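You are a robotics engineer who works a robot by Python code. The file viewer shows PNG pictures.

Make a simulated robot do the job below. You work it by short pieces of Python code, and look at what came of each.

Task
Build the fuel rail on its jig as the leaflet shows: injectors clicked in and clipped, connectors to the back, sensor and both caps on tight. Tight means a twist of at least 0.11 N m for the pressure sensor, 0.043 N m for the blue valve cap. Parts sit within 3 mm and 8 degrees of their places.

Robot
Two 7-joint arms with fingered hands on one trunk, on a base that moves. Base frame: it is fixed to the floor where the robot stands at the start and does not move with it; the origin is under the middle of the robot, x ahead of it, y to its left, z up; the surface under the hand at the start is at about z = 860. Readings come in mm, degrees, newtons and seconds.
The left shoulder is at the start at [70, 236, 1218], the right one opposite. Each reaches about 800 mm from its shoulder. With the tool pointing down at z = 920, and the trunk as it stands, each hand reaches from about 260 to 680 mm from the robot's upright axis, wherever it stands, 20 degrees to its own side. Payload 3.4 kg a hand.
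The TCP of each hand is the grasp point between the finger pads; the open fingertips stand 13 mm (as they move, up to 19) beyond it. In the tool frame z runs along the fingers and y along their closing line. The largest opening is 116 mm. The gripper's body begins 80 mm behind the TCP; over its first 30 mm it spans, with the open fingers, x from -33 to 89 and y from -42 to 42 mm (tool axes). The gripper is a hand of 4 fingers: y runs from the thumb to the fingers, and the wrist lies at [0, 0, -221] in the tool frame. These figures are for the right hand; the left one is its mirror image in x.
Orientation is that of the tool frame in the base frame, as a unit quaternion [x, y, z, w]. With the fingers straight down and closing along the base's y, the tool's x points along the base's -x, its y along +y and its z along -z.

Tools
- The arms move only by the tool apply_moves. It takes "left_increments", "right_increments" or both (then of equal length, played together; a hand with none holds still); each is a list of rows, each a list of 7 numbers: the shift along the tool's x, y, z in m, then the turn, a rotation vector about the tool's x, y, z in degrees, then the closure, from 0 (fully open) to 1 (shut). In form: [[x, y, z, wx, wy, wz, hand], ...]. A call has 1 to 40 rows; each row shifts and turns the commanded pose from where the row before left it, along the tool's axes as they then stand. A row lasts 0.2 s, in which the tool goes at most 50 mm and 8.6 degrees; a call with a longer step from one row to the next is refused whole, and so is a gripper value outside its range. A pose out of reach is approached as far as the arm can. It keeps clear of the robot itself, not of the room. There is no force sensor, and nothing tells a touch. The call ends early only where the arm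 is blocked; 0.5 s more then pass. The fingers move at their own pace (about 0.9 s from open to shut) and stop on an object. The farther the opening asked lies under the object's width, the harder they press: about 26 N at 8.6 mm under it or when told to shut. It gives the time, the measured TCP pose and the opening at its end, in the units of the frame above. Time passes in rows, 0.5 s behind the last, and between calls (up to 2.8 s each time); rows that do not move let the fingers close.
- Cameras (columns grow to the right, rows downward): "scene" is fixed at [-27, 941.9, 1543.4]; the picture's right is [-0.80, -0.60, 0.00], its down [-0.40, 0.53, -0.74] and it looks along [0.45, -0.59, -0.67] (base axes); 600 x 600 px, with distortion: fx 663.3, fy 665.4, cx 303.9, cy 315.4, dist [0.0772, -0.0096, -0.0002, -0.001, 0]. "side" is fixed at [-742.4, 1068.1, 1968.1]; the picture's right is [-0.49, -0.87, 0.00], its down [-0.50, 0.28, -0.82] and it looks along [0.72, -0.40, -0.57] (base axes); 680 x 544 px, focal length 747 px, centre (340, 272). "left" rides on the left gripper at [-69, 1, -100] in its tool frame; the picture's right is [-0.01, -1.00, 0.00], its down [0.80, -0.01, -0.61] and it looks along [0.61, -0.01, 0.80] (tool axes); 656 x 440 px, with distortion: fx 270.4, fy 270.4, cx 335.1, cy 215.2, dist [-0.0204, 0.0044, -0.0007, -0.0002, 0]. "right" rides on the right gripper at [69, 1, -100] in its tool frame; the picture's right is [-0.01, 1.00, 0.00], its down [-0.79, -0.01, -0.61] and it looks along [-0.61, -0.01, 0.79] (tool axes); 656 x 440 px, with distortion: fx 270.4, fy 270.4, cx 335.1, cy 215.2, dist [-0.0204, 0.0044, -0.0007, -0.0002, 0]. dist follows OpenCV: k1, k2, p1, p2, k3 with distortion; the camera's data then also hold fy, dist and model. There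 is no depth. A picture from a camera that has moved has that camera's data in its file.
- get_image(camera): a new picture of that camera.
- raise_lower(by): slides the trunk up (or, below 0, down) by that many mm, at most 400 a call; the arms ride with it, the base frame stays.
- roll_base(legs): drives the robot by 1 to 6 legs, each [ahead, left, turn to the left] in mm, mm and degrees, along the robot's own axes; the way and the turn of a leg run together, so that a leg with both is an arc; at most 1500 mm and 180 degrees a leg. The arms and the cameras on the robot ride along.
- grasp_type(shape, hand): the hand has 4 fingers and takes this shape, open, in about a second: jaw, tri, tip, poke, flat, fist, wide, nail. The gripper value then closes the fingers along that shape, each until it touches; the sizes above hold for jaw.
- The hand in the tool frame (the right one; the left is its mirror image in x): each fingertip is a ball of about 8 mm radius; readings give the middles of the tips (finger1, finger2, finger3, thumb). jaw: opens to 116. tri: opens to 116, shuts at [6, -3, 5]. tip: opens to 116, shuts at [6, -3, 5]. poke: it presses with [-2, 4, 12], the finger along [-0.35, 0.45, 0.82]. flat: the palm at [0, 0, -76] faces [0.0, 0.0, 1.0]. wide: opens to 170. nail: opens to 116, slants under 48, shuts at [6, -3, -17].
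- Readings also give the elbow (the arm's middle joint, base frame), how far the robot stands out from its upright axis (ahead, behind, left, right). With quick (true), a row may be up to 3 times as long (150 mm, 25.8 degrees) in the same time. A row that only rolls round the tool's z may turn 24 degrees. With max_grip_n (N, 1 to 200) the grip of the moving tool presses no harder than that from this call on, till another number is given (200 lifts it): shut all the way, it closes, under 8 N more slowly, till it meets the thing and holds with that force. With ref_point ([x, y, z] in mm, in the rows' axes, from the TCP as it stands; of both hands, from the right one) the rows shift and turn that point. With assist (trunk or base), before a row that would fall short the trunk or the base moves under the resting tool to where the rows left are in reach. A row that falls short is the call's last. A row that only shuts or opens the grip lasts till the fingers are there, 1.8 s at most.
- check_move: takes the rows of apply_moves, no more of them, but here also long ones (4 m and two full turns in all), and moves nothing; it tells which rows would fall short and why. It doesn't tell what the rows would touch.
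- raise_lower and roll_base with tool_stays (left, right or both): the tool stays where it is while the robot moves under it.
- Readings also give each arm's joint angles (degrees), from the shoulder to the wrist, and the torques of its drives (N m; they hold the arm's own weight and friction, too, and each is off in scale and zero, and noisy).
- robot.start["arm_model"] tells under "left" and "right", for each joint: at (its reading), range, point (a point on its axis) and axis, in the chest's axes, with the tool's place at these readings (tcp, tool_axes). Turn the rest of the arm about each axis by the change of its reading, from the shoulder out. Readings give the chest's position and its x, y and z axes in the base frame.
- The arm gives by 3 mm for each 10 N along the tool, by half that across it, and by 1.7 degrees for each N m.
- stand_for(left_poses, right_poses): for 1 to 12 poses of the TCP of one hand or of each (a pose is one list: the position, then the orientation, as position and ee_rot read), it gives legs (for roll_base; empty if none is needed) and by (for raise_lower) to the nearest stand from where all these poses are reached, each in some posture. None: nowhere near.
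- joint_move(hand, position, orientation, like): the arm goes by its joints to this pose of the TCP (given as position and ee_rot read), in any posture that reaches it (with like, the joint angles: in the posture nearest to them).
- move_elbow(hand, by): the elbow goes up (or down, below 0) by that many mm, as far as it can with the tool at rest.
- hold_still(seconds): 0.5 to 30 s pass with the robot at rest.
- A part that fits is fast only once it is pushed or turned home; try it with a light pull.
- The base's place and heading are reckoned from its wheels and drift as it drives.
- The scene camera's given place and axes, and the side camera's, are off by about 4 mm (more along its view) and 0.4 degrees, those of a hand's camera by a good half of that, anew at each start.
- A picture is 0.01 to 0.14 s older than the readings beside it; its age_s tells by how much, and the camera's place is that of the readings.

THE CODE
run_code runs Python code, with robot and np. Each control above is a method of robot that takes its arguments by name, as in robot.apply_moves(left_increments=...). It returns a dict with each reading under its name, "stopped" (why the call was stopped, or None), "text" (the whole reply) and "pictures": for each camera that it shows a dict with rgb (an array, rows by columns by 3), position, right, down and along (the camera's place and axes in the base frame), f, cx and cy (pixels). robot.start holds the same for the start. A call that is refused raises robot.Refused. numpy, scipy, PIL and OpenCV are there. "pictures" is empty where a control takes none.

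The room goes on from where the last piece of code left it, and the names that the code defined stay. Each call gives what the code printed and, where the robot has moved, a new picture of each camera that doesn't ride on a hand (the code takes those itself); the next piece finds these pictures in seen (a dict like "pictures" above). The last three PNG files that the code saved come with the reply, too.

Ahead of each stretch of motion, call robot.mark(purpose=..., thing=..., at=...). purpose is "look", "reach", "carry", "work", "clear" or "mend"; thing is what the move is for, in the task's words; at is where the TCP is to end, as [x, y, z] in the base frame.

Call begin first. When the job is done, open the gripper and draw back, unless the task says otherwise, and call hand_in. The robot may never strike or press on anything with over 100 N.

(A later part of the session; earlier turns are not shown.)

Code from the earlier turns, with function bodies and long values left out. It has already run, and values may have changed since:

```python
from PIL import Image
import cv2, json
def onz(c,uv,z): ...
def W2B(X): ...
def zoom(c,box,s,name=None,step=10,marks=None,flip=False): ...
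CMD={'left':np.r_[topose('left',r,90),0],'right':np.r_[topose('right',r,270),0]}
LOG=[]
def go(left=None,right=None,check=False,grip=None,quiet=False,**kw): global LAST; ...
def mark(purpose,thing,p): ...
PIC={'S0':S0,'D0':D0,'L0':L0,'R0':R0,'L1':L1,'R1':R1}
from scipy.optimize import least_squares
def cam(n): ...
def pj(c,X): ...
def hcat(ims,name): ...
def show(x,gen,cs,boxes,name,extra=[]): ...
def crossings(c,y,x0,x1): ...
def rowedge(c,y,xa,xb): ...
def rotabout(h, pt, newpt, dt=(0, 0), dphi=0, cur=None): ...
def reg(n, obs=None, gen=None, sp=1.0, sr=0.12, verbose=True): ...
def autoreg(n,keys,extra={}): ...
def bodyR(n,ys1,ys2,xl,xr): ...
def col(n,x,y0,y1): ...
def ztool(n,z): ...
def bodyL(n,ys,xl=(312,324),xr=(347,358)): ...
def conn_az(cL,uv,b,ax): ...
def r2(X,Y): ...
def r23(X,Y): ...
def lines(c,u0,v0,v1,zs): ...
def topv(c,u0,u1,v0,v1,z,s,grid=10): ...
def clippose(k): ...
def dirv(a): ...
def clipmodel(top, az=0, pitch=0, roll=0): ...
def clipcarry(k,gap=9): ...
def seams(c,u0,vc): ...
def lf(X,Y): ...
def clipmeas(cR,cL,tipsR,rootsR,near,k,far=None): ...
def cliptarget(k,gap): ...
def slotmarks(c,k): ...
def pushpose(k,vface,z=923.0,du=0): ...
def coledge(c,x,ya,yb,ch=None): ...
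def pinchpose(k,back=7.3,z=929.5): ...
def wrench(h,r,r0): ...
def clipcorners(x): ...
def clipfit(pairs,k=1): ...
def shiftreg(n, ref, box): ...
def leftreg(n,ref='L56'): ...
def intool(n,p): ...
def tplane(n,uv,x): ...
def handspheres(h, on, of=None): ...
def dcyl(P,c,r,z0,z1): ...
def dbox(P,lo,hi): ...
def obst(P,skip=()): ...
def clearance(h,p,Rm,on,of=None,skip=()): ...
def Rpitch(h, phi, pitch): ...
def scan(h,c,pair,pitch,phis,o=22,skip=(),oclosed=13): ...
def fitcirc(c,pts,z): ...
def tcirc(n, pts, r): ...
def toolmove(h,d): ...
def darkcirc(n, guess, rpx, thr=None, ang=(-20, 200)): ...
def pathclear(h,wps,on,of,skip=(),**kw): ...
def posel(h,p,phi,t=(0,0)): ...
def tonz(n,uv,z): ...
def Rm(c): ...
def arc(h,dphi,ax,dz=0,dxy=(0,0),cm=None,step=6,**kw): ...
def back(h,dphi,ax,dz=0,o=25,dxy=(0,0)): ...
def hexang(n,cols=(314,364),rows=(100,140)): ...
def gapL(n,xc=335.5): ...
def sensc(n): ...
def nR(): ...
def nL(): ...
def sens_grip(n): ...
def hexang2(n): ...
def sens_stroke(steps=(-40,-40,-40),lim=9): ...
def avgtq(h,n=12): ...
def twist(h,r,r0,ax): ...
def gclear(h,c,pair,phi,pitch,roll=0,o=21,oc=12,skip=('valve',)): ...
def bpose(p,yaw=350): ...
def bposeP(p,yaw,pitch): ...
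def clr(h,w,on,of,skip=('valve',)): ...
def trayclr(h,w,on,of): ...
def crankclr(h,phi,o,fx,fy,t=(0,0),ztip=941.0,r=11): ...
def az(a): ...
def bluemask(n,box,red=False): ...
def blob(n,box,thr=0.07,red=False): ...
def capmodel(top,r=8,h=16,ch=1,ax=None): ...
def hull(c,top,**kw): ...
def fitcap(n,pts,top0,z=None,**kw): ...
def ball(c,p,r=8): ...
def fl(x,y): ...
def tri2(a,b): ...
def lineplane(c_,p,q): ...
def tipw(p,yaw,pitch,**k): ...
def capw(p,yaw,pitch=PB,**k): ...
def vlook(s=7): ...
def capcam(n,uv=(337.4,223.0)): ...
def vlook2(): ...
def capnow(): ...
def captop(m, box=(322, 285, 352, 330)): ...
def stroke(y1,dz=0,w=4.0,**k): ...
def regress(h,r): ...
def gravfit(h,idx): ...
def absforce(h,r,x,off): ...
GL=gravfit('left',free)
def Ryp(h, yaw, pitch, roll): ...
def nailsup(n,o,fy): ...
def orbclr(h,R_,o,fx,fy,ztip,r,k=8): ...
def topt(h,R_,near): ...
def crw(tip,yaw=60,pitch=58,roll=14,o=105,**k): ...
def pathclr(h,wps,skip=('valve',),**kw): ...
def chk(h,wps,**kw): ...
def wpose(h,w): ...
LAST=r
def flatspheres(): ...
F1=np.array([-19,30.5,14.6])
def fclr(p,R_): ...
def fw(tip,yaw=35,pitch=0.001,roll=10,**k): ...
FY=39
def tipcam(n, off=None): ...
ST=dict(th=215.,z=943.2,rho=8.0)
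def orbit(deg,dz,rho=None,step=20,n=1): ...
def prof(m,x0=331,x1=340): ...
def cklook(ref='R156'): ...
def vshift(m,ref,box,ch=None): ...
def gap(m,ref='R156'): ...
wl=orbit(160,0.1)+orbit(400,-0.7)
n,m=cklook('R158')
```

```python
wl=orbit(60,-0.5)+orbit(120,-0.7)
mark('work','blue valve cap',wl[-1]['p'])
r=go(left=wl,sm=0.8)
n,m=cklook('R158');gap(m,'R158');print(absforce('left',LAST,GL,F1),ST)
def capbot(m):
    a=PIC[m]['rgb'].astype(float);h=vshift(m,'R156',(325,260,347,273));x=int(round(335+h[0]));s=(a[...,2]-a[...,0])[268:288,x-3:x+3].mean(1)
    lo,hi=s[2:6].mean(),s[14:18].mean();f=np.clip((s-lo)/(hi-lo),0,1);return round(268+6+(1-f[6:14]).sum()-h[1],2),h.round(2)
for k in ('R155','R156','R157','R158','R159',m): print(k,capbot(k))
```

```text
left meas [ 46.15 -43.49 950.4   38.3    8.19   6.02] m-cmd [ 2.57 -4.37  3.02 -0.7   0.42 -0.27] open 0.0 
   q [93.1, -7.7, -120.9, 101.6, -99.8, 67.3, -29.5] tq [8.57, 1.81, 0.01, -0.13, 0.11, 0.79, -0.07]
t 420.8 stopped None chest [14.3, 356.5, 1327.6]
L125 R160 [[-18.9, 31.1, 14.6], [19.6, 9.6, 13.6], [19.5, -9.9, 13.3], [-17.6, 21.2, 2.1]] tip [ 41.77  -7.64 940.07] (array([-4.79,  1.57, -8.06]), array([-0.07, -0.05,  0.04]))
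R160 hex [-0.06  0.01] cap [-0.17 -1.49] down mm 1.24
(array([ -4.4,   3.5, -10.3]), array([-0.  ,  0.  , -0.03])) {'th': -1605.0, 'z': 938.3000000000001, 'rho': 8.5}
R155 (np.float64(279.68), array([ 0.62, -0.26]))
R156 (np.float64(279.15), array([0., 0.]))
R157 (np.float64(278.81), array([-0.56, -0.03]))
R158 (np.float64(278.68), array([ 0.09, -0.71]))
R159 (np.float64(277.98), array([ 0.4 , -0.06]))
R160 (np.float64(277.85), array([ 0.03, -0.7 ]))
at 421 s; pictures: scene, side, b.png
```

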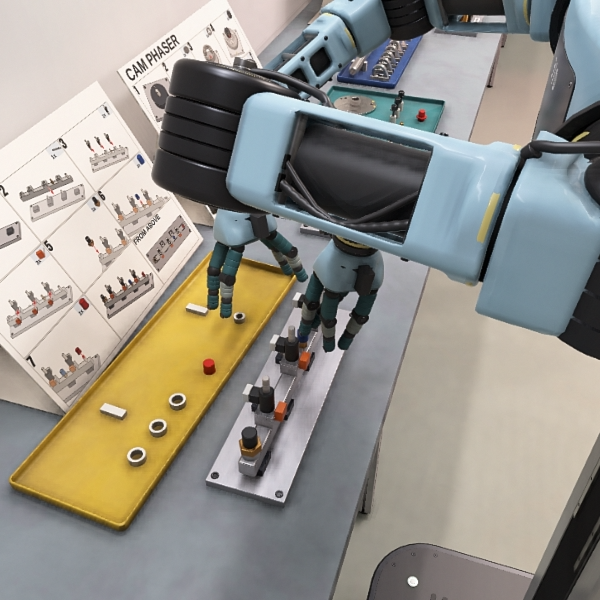

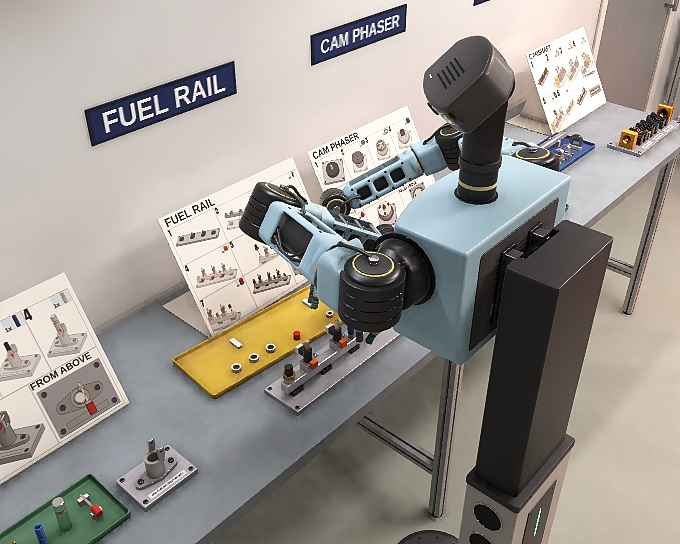

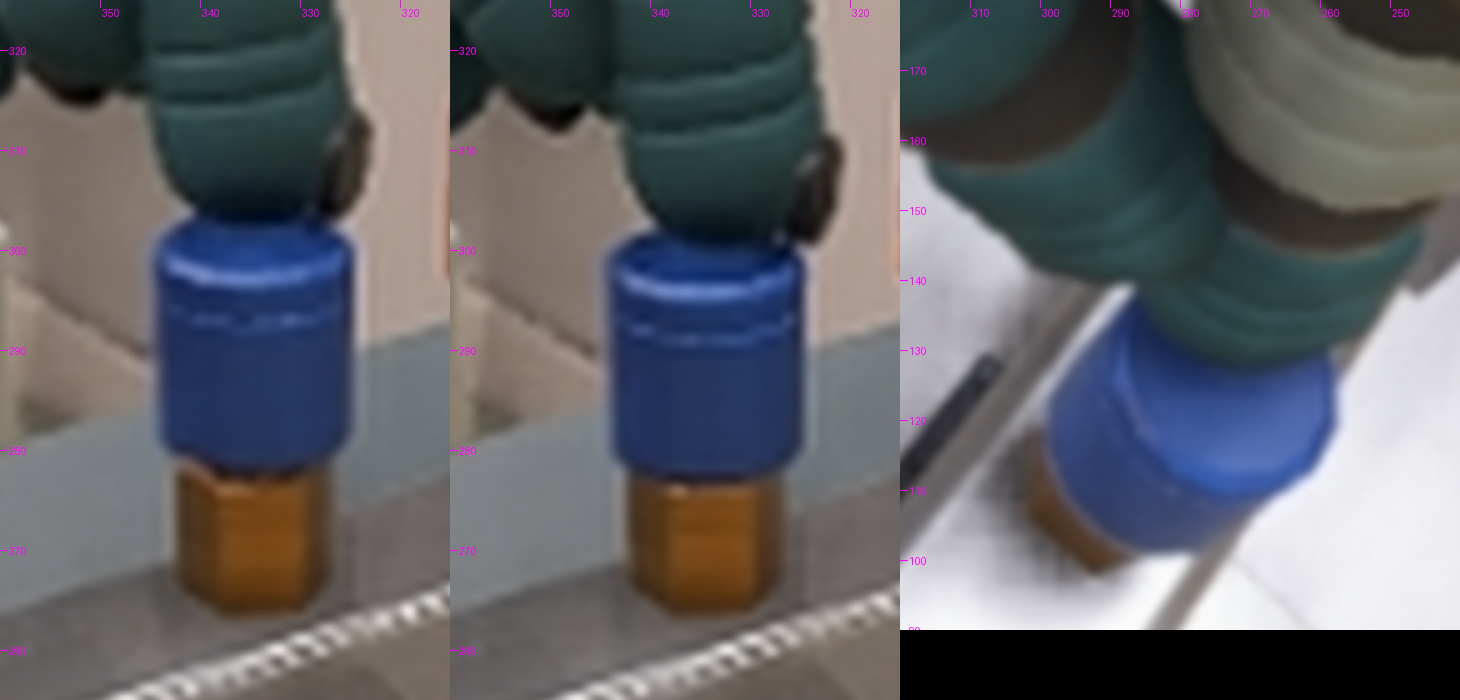

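```python
wl=orbit(100,0.5)+orbit(160,-0.1)+orbit(100,-0.7)
mark('work','blue valve cap',wl[-1]['p'])
r=go(left=wl,sm=0.8)
n,m=cklook('R160');gap(m,'R160');print(absforce('left',LAST,GL,F1),ST,capbot(m))
```

```text
left meas [ 45.01 -42.47 949.7   38.55   7.99   6.17] m-cmd [ 1.44 -3.35  2.62 -0.45  0.21 -0.13] open 0.0 
   q [93.0, -7.6, -120.8, 101.5, -99.7, 67.3, -29.8] tq [8.78, 1.63, 1.6, -0.59, -0.19, 0.65, -0.15]
t 424.9 stopped None chest [14.5, 356.9, 1327.5]
L126 R161 [[-18.9, 31.1, 14.6], [19.6, 9.6, 13.6], [19.5, -9.9, 13.3], [-17.6, 21.2, 2.1]] tip [ 40.26  -6.11 940.82] (array([-3.19,  2.14, -5.02]), array([-0.09, -0.01, -0.02]))
R161 hex [-0.54 -0.07] cap [-0.37 -0.6 ] down mm 0.45
(array([-2.9,  3.6, -7.6]), array([-0.01,  0.01, -0.05])) {'th': -1965.0, 'z': 938.0, 'rho': 8.5} (np.float64(277.14), array([-0.55, -0.73]))
at 425 s; pictures: scene, side, b.png
```

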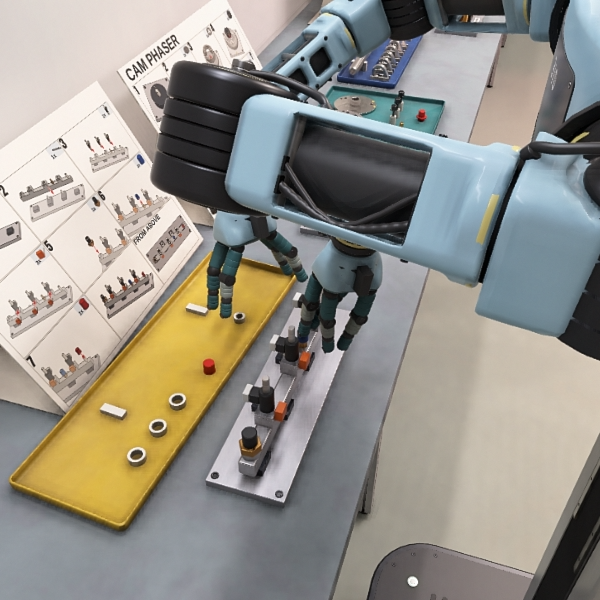

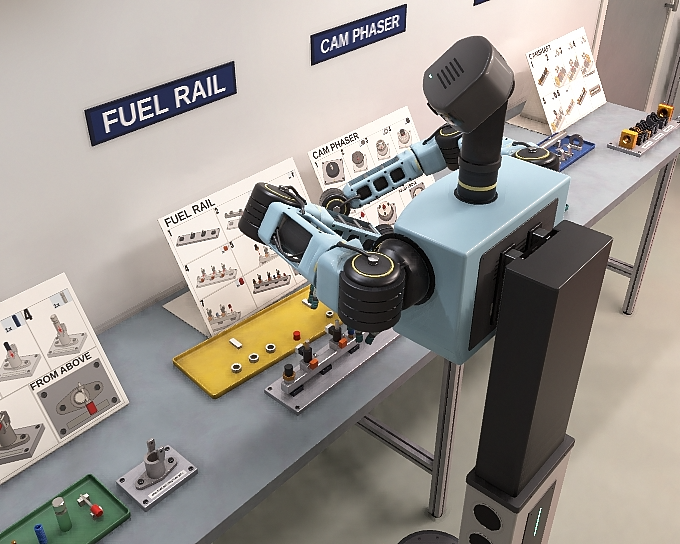

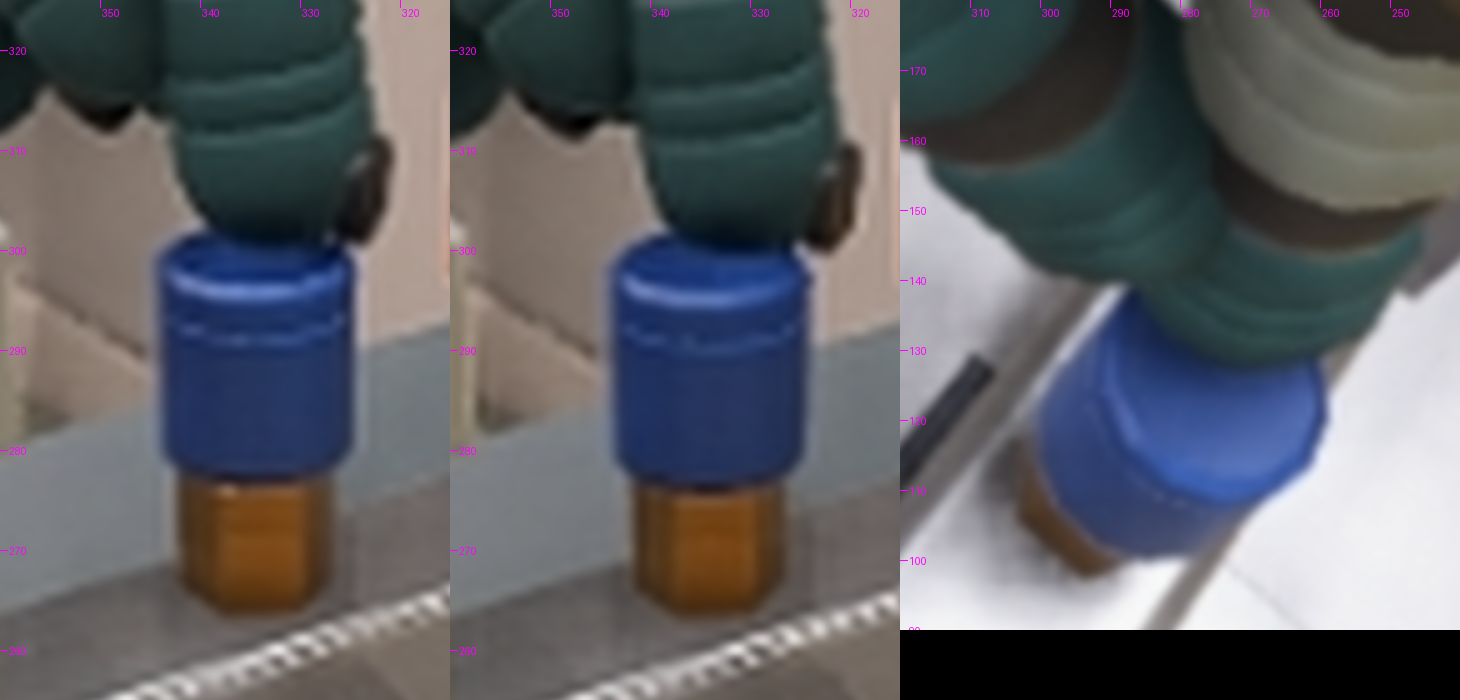

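```python
wl=orbit(100,0.3)+orbit(160,-0.1)+orbit(100,-0.9)
mark('work','blue valve cap',wl[-1]['p'])
r=go(left=wl,sm=0.8)
n,m=cklook('R161');gap(m,'R161');gap(m,'R160');print(absforce('left',LAST,GL,F1),ST,capbot(m))
```

```text
left meas [ 46.91 -43.43 948.2   38.44   8.15   6.18] m-cmd [ 3.33 -4.31  1.82 -0.56  0.38 -0.11] open 0.0 
   q [92.9, -7.8, -120.8, 101.5, -100.0, 67.4, -29.4] tq [8.38, 1.72, 0.66, -0.73, -0.12, 0.66, -0.1]
t 429.1 stopped None chest [13.8, 356.7, 1327.6]
L127 R162 [[-18.9, 31.1, 14.6], [19.6, 9.6, 13.6], [19.5, -9.9, 13.3], [-17.6, 21.2, 2.1]] tip [ 40.82  -7.2  940.97] (array([-3.61,  2.45, -7.83]), array([-0.09, -0.02,  0.02]))
R162 hex [-0.52 -0.18] cap [-0.1  -0.27] down mm 0.07
R162 hex [ 0.29 -0.8 ] cap [-0.49 -0.87] down mm 0.06
(array([ -3.4,   4.2, -10.2]), array([-0.  ,  0.01, -0.02])) {'th': -2325.0, 'z': 937.3, 'rho': 8.5} (np.float64(276.97), array([-1.43, -0.83]))
at 429 s; pictures: scene, side, b.png
```

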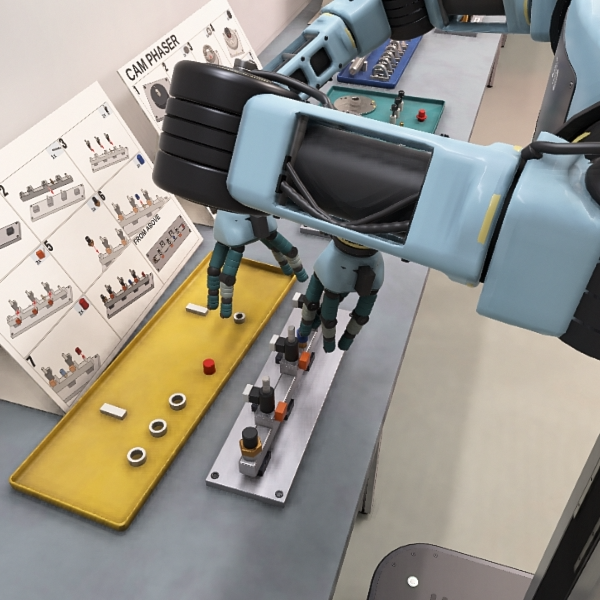

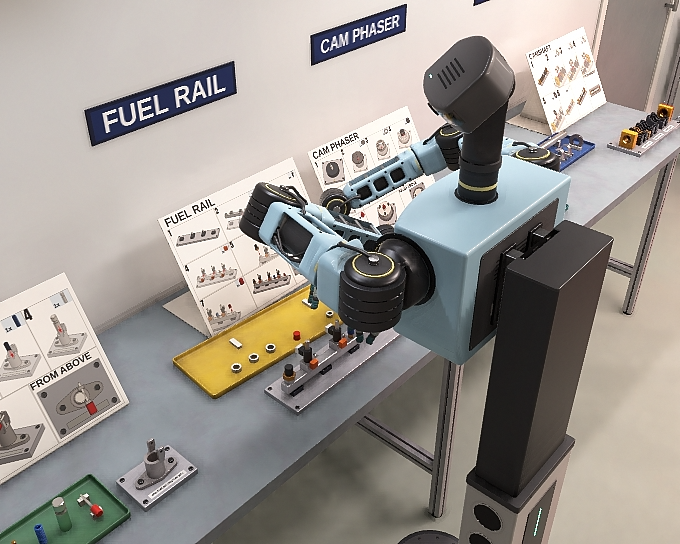

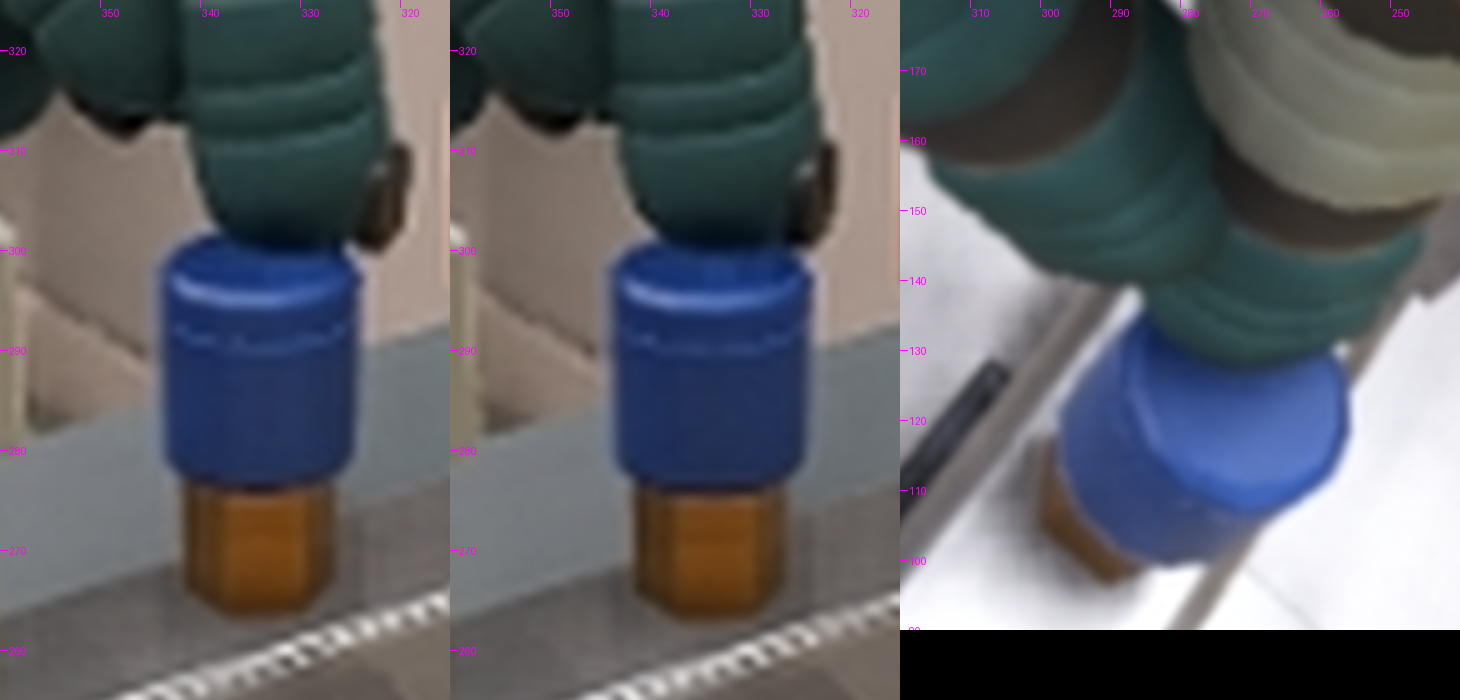

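```python
def capfitL(n,z=932.7):
    c=cam(n);S=blob(n,(240,92,315,150),0.09);pts=[p for p in S[::6] if (p[1]<124)]
    def f(x):
        H=hull(c,[x[0],x[1],z],r=7.6,h=15.5,ch=0.9);return [cv2.pointPolygonTest(H[:-1].reshape(-1,1,2),(float(p[0]),float(p[1])),True)-x[2] for p in pts]
    s=least_squares(f,[45,-2,0],jac=lambda x:np.array([(np.array(f(x+e*.1))-np.array(f(x-e*.1)))/.2 for e in np.eye(3)]).T,loss='soft_l1',f_scale=.4);return s.x
def relpos(n):
    x=capfitL(n,tipcam(n)[2]-7.6) ;t=tipcam(n,F1+[1.0,0.4,0]);d=t[:2]-x[:2];print(n,'cap',x.round(2),'tip',t.round(1),'rho %.1f th %.0f'%(np.linalg.norm(d),np.degrees(np.arctan2(d[1],d[0]))%360));return d
for k in ('L122','L123','L125','L126','L127'): relpos(k)
hcat([zoom(cam(k),(248,95,305,140),9,flip=True) for k in ('L125','L126','L127')],'a.png')
```

```text
L122 cap [44.08 -3.65 -0.27] tip [ 39.8  -8.8 942.7] rho 6.7 th 230
L123 cap [43.19 -3.24 -0.46] tip [ 40.3  -9.9 942.5] rho 7.3 th 247
L125 cap [43.9  -4.11 -0.58] tip [ 40.7  -8.  940.1] rho 5.0 th 231
L126 cap [43.14 -3.07 -0.58] tip [ 39.2  -6.4 940.9] rho 5.2 th 221
L127 cap [43.16 -2.53 -0.36] tip [ 39.8  -7.5 941. ] rho 6.0 th 236
at 429 s; pictures: a.png
```

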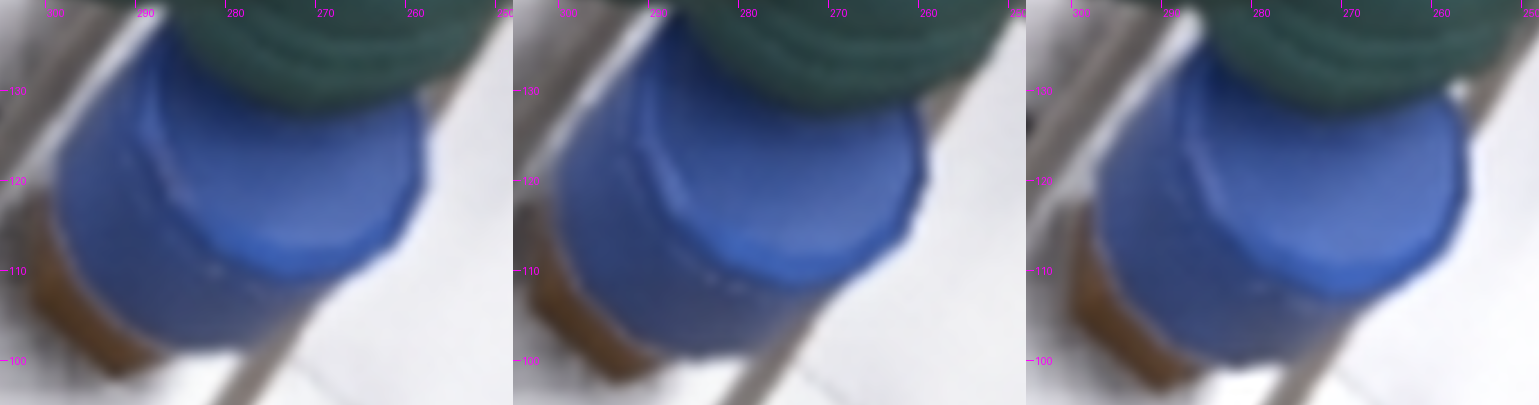

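```python
RT0=LAST
wl=[dict(d=az(152)*2.8,v=2.5),dict(d=az(110)*1.0+[0,0,-5.0],v=2),dict(d=az(97)*5.0+[0,0,-0.8],v=1.5)]
mark('work','blue valve cap',CMD['left'][:3]+[-3.4,7.2,-5.8])
r=go(left=wl,sm=0.8)
n,m=cklook('R162');gap(m,'R162');F_=absforce('left',LAST,GL,F1);print(F_,capbot(m));d=relpos(n)
print('torque',(d[0]*(F_[0][1]-.8)-d[1]*(F_[0][0]-.2))/1000)
hcat([zoom(cam(k),(248,95,305,145),9,flip=True) for k in ('L127',n)],'a.png')
```

```text
left meas [ 42.46 -36.95 947.2   38.66   9.12   6.21] m-cmd [ 2.31 -5.05  6.62 -0.34  1.35 -0.08] open 0.0 
   q [93.0, -7.2, -121.4, 101.2, -100.7, 67.2, -29.7] tq [5.17, 2.01, -3.36, -1.37, -0.42, -0.57, -0.19]
t 431.3 stopped None chest [10.1, 356.9, 1327.9]
L128 R163 [[-18.9, 25.0, 15.3], [19.6, 9.6, 13.6], [19.5, -9.9, 13.3], [-18.6, 16.6, 4.1]] tip [ 36.27  -0.45 940.2 ] (array([ -0.47,   5.09, -27.29]), array([-0.13, -0.06, -0.06]))
R163 hex [-1.22 -0.98] cap [-0.83 -1.16] down mm 0.15
(array([ -0.7,   8.8, -28.2]), array([ 0.02, -0.01,  0.01])) (np.float64(276.91), array([-2.55, -1.75]))
L128 cap [42.73 -2.05 -0.53] tip [ 35.2  -0.8 940.3] rho 7.6 th 170
torque -0.05874284607071022
at 431 s; pictures: scene, side, b.png, a.png
```

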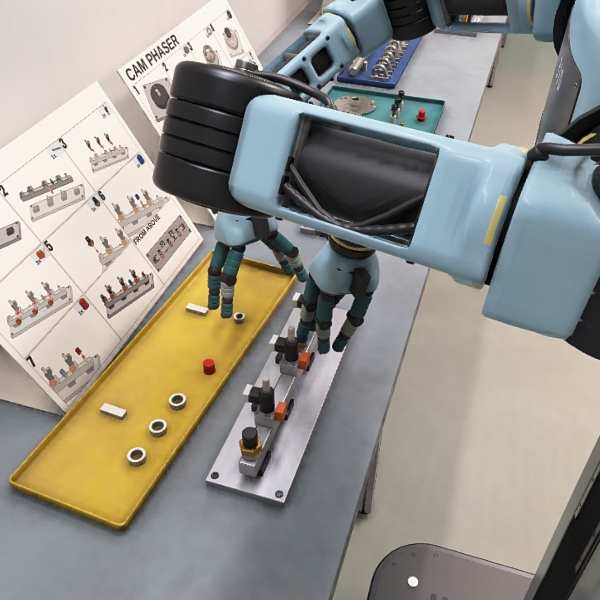

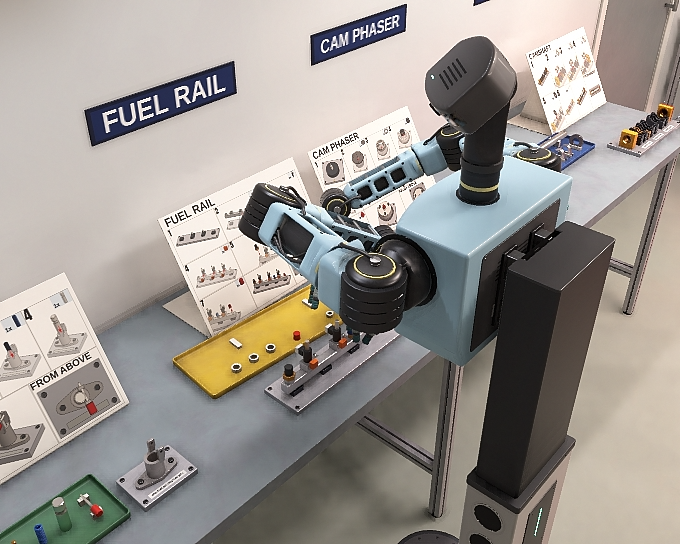

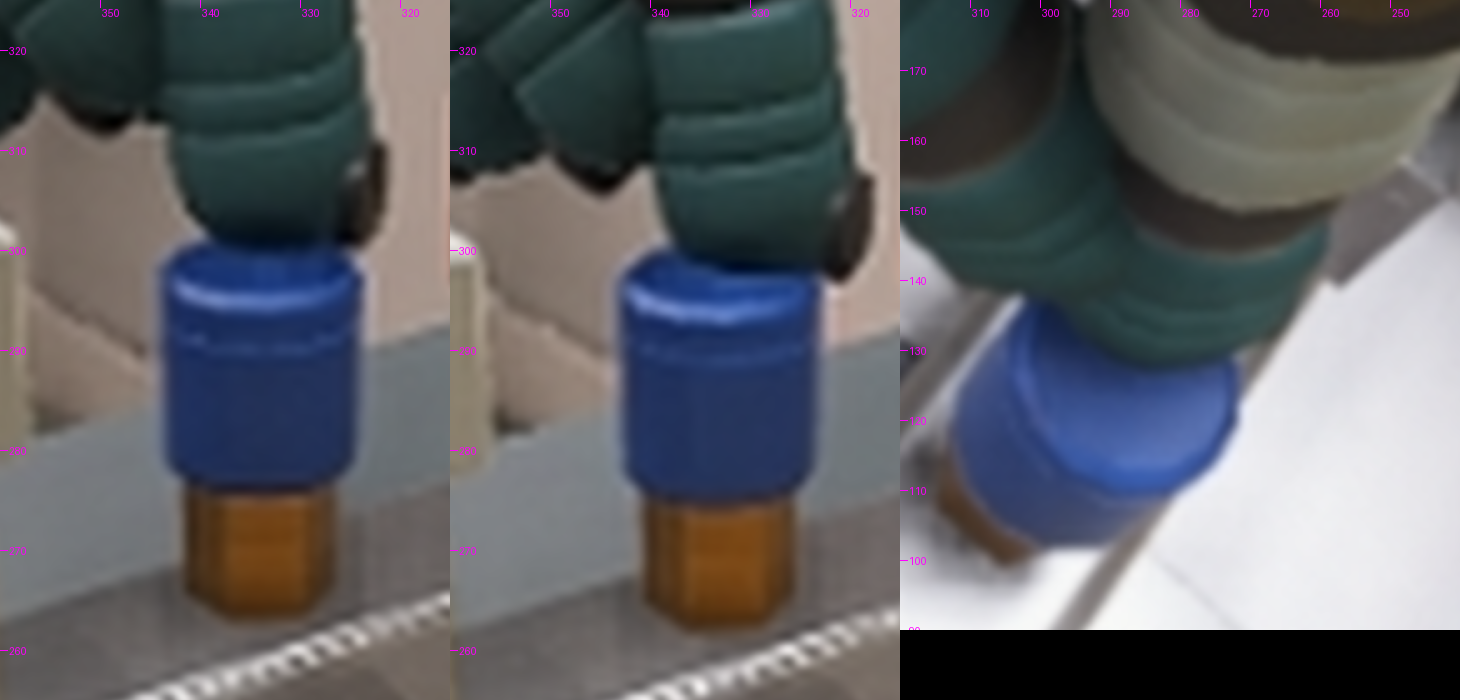

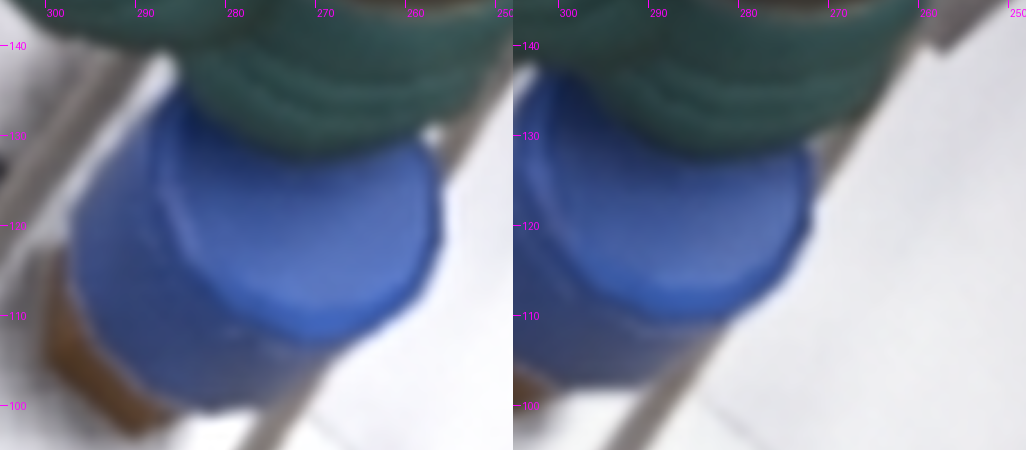

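```python
wl=[fw([39.3,-1.5,938.5],FY,v=4),fw([39.0,1.0,942.8],FY,v=4),fw([39.0,4.8,942.8],FY,v=4),fw([39.0,4.8,940.3],FY,v=2)]
mark('work','blue valve cap',wl[-1]['p'])
r=go(left=wl,sm=0.8)
def relpos(n):
    f1=np.array(PIC[n]['tips'][0]);t=tipcam(n,np.r_[F1[0]+1.0,f1[1],F1[2]]);x=capfitL(n,t[2]-7.6);d=t[:2]-x[:2];print(n,'cap',x.round(2),'tip',t.round(1),'rho %.1f th %.0f'%(np.linalg.norm(d),np.degrees(np.arctan2(d[1],d[0]))%360));return d
n,m=cklook('R163');F_=absforce('left',LAST,GL,F1);print(F_,capbot(m))
zoom(cam(n),(250,95,330,165),9,'a.png',flip=True)
```

```text
left meas [ 45.98 -34.35 949.2   38.66   7.98   6.18] m-cmd [ 1.25 -1.88 -0.18 -0.34  0.21 -0.12] open 0.0 
   q [92.8, -7.3, -120.6, 100.1, -99.1, 67.5, -31.3] tq [8.63, -0.72, 3.85, -0.21, -0.43, -0.28, -0.17]
t 433.1 stopped None chest [14.7, 357.3, 1327.1]
L129 R164 [[-18.8, 30.5, 15.3], [19.6, 9.6, 13.6], [19.5, -9.9, 13.3], [-18.2, 21.3, 2.3]] tip [ 40.15   1.28 938.96] (array([ 1.47,  0.75, -3.18]), array([ 0.01,  0.02, -0.06]))
(array([ 1.3,  2.1, -5.3]), array([ 0.01, -0.  ,  0.01])) (np.float64(277.01), array([-1.58, -0.97]))
at 433 s; pictures: scene, side, b.png, a.png
```

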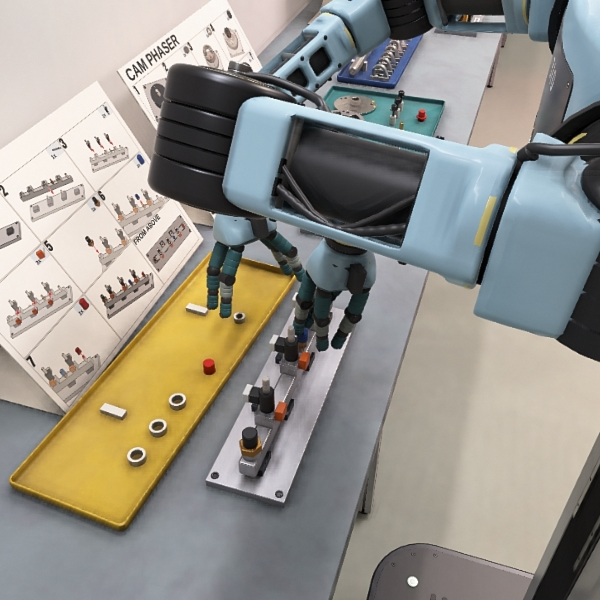

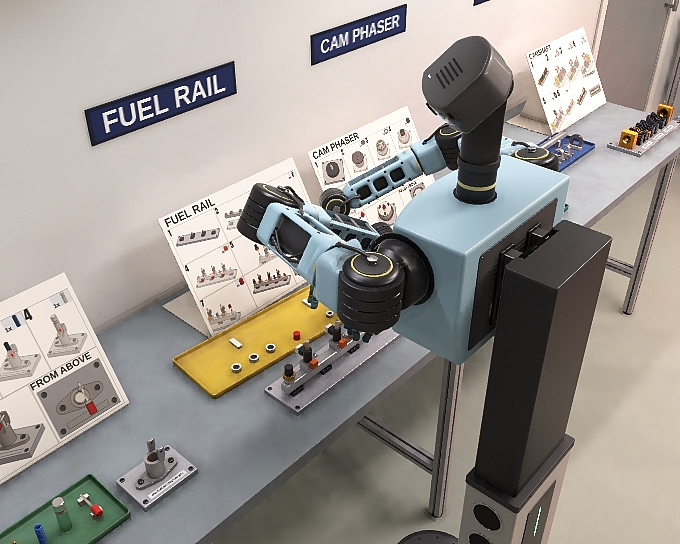

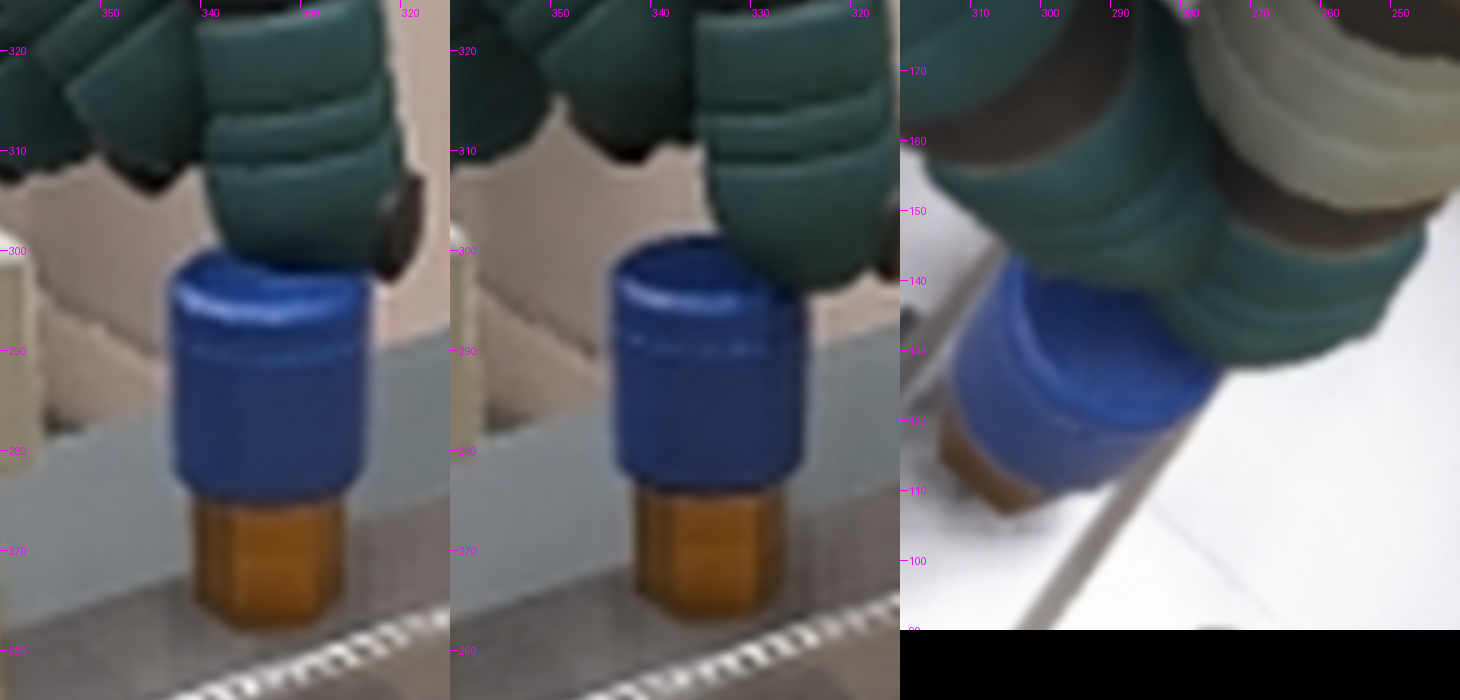

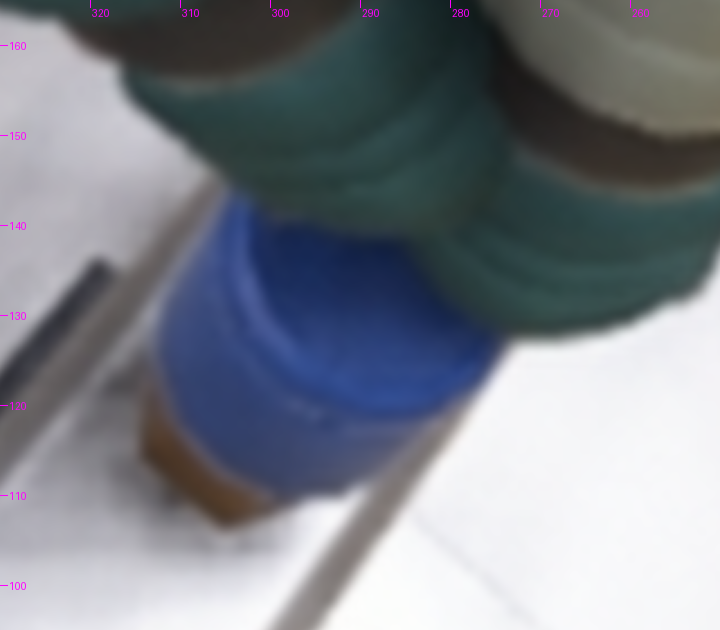

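```python
def capfitL(n,z=932.7):
    c=cam(n);S=blob(n,(240,92,335,175),0.09);pts=[p for p in S[::6] if (p[1]<S[:,1].min()+17)]
    def f(x):
        H=hull(c,[x[0],x[1],z],r=7.6,h=15.5,ch=0.9);return [cv2.pointPolygonTest(H[:-1].reshape(-1,1,2),(float(p[0]),float(p[1])),True)+0.45 for p in pts]
    s=least_squares(f,[44,-2],jac=lambda x:np.array([(np.array(f(x+e*.1))-np.array(f(x-e*.1)))/.2 for e in np.eye(2)]).T,loss='soft_l1',f_scale=.4);return s.x
for k in ('L127','L128','L129'): d=relpos(k);print('   along az145',d@az(145)[:2])
```

```text
L127 cap [43.17 -2.63] tip [ 39.7  -7.4 941.1] rho 5.9 th 233
   along az145 0.16687722293740537
L128 cap [42.38 -1.97] tip [ 38.9  -5.3 939.1] rho 4.8 th 223
   along az145 0.9760090548319122
L129 cap [43.52 -3.25] tip [ 39.4   0.7 939. ] rho 5.7 th 137
   along az145 5.638620732173123
at 433 s; pictures: none, as the robot has not moved
```

```python
wl=[dict(d=az(340)*2.2+[0,0,-6.6],v=2.5),dict(d=az(40)*7.0+[0,0,-0.4],v=1.8)]
mark('work','blue valve cap',CMD['left'][:3]+[7.4,3.7,-7])
r=go(left=wl,sm=0.8)
n,m=cklook('R164');F_=absforce('left',LAST,GL,F1);print(F_,capbot(m));d=relpos(n)
print('torque',(d[0]*(F_[0][1]-.8)-d[1]*(F_[0][0]-.2))/1000)
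hcat([zoom(cam(k),(255,100,325,160),9,flip=True) for k in ('L129',n)],'a.png')
```

```text
left meas [ 48.78 -31.71 947.1   39.47   8.91   6.82] m-cmd [-3.38 -2.99  4.72  0.47  1.13  0.53] open 0.0 
   q [92.3, -8.8, -120.8, 98.1, -99.2, 68.1, -30.8] tq [5.83, -2.33, 3.6, -0.51, -1.18, -3.26, -0.52]
t 435.3 stopped None chest [11.3, 359.6, 1327.8]
L130 R165 [[-18.8, 28.7, 15.0], [19.6, 9.6, 13.6], [19.5, -9.9, 13.3], [-17.9, 19.2, 2.2]] tip [ 41.58   5.94 940.15] (array([ 12.73,   2.19, -20.03]), array([-0.11, -0.01, -0.38]))
(array([ 11.7,   5. , -21.1]), array([ 0.02, -0.03,  0.06])) (np.float64(277.45), array([ 1.54, -2.58]))
L130 cap [43.19 -1.99] tip [ 41.9   3.9 939.8] rho 6.1 th 102
torque -0.07345551109908989
at 435 s; pictures: scene, side, b.png, a.png
```

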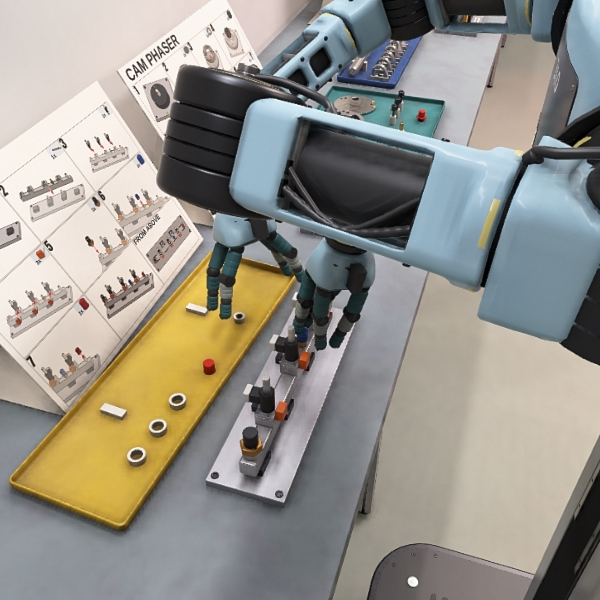

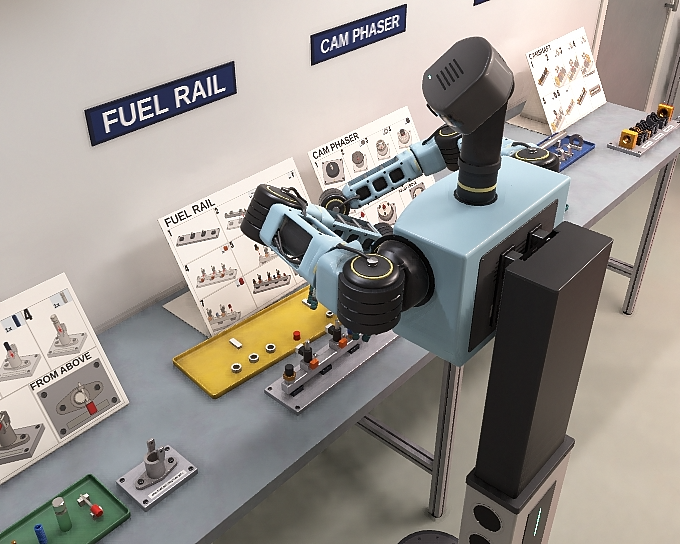

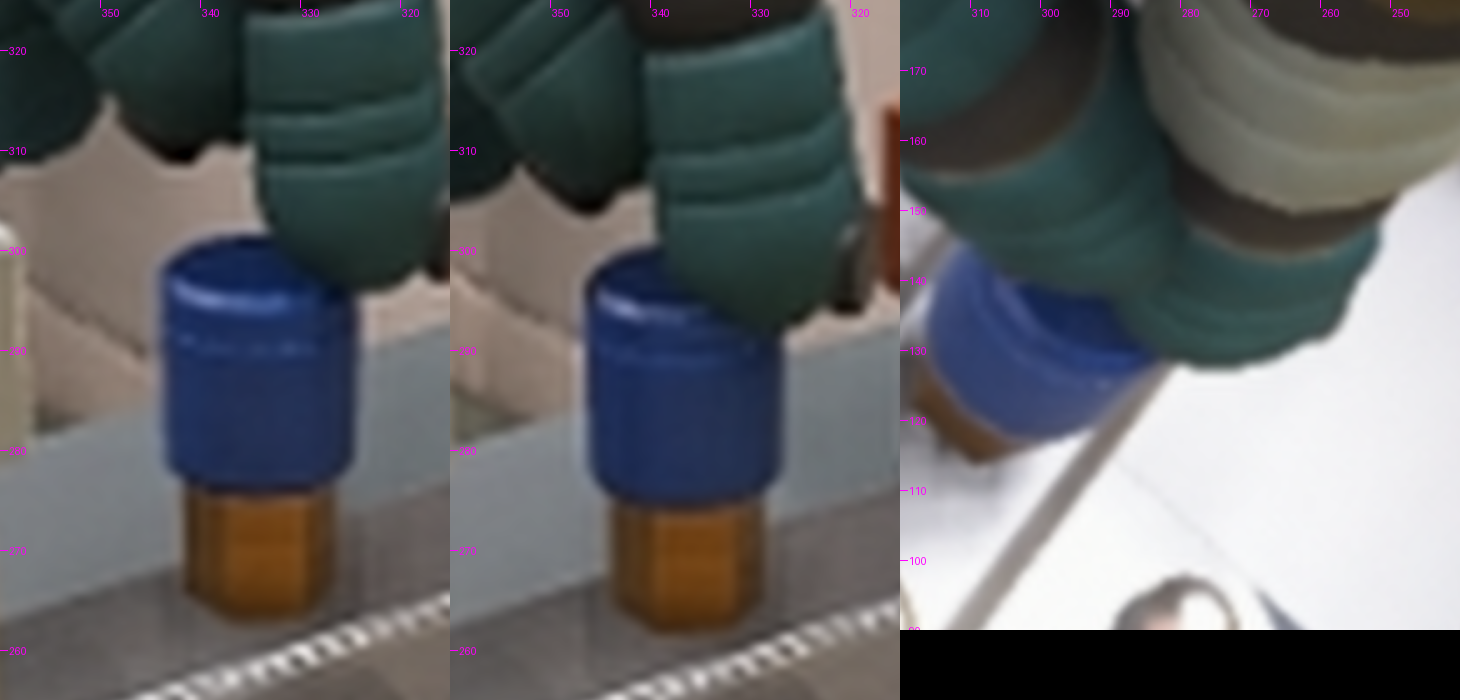

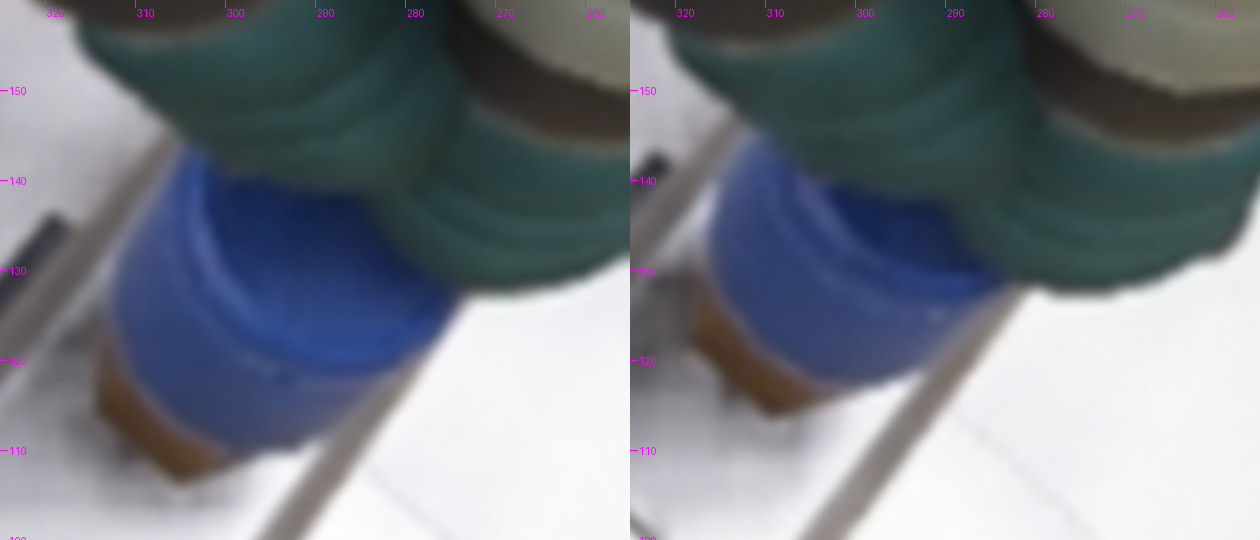

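```python
from scipy.ndimage import map_coordinates
def polar(n,ctr,z,rs,ths):
    c=cam(n);T_,R_=np.meshgrid(np.radians(ths),rs);X=np.stack([ctr[0]+R_*np.cos(T_),ctr[1]+R_*np.sin(T_),z+0*T_],-1).reshape(-1,3);uv=pj(c,X)
    a=PIC[n]['rgb'].astype(np.float32);return np.stack([map_coordinates(a[...,k],[uv[:,1]-.5,uv[:,0]-.5],order=3).reshape(T_.shape) for k in range(3)],-1)
ths=np.arange(0,360,1.5);rs=np.arange(5,9.5,.05)
ims=[]
P_=polar('L108',W2B(onz(cam('L108'),(335.5,222.7),877.3)),877.3,rs,ths);ims.append(P_)
for k in ('L125','L126','L127','L128','L129','L130'):
    t=tipcam(k);x=capfitL(k,t[2]-7.6);ims.append(polar(k,x,t[2]-7.6-0.5,rs,ths-180))
Image.fromarray(np.clip(np.concatenate(ims,0)*1.25,0,255).astype(np.uint8)).resize((240*5,90*7*2),Image.BICUBIC).save('a.png')
g=P_.sum(-1);e=rs[np.argmin(g[25:60],0)+25];f=np.abs(np.fft.rfft(g[30:42].mean(0)));print(np.argsort(-f[6:30])[:4]+6)
```

```text
[14 13  6 11]
at 435 s; pictures: a.png
```

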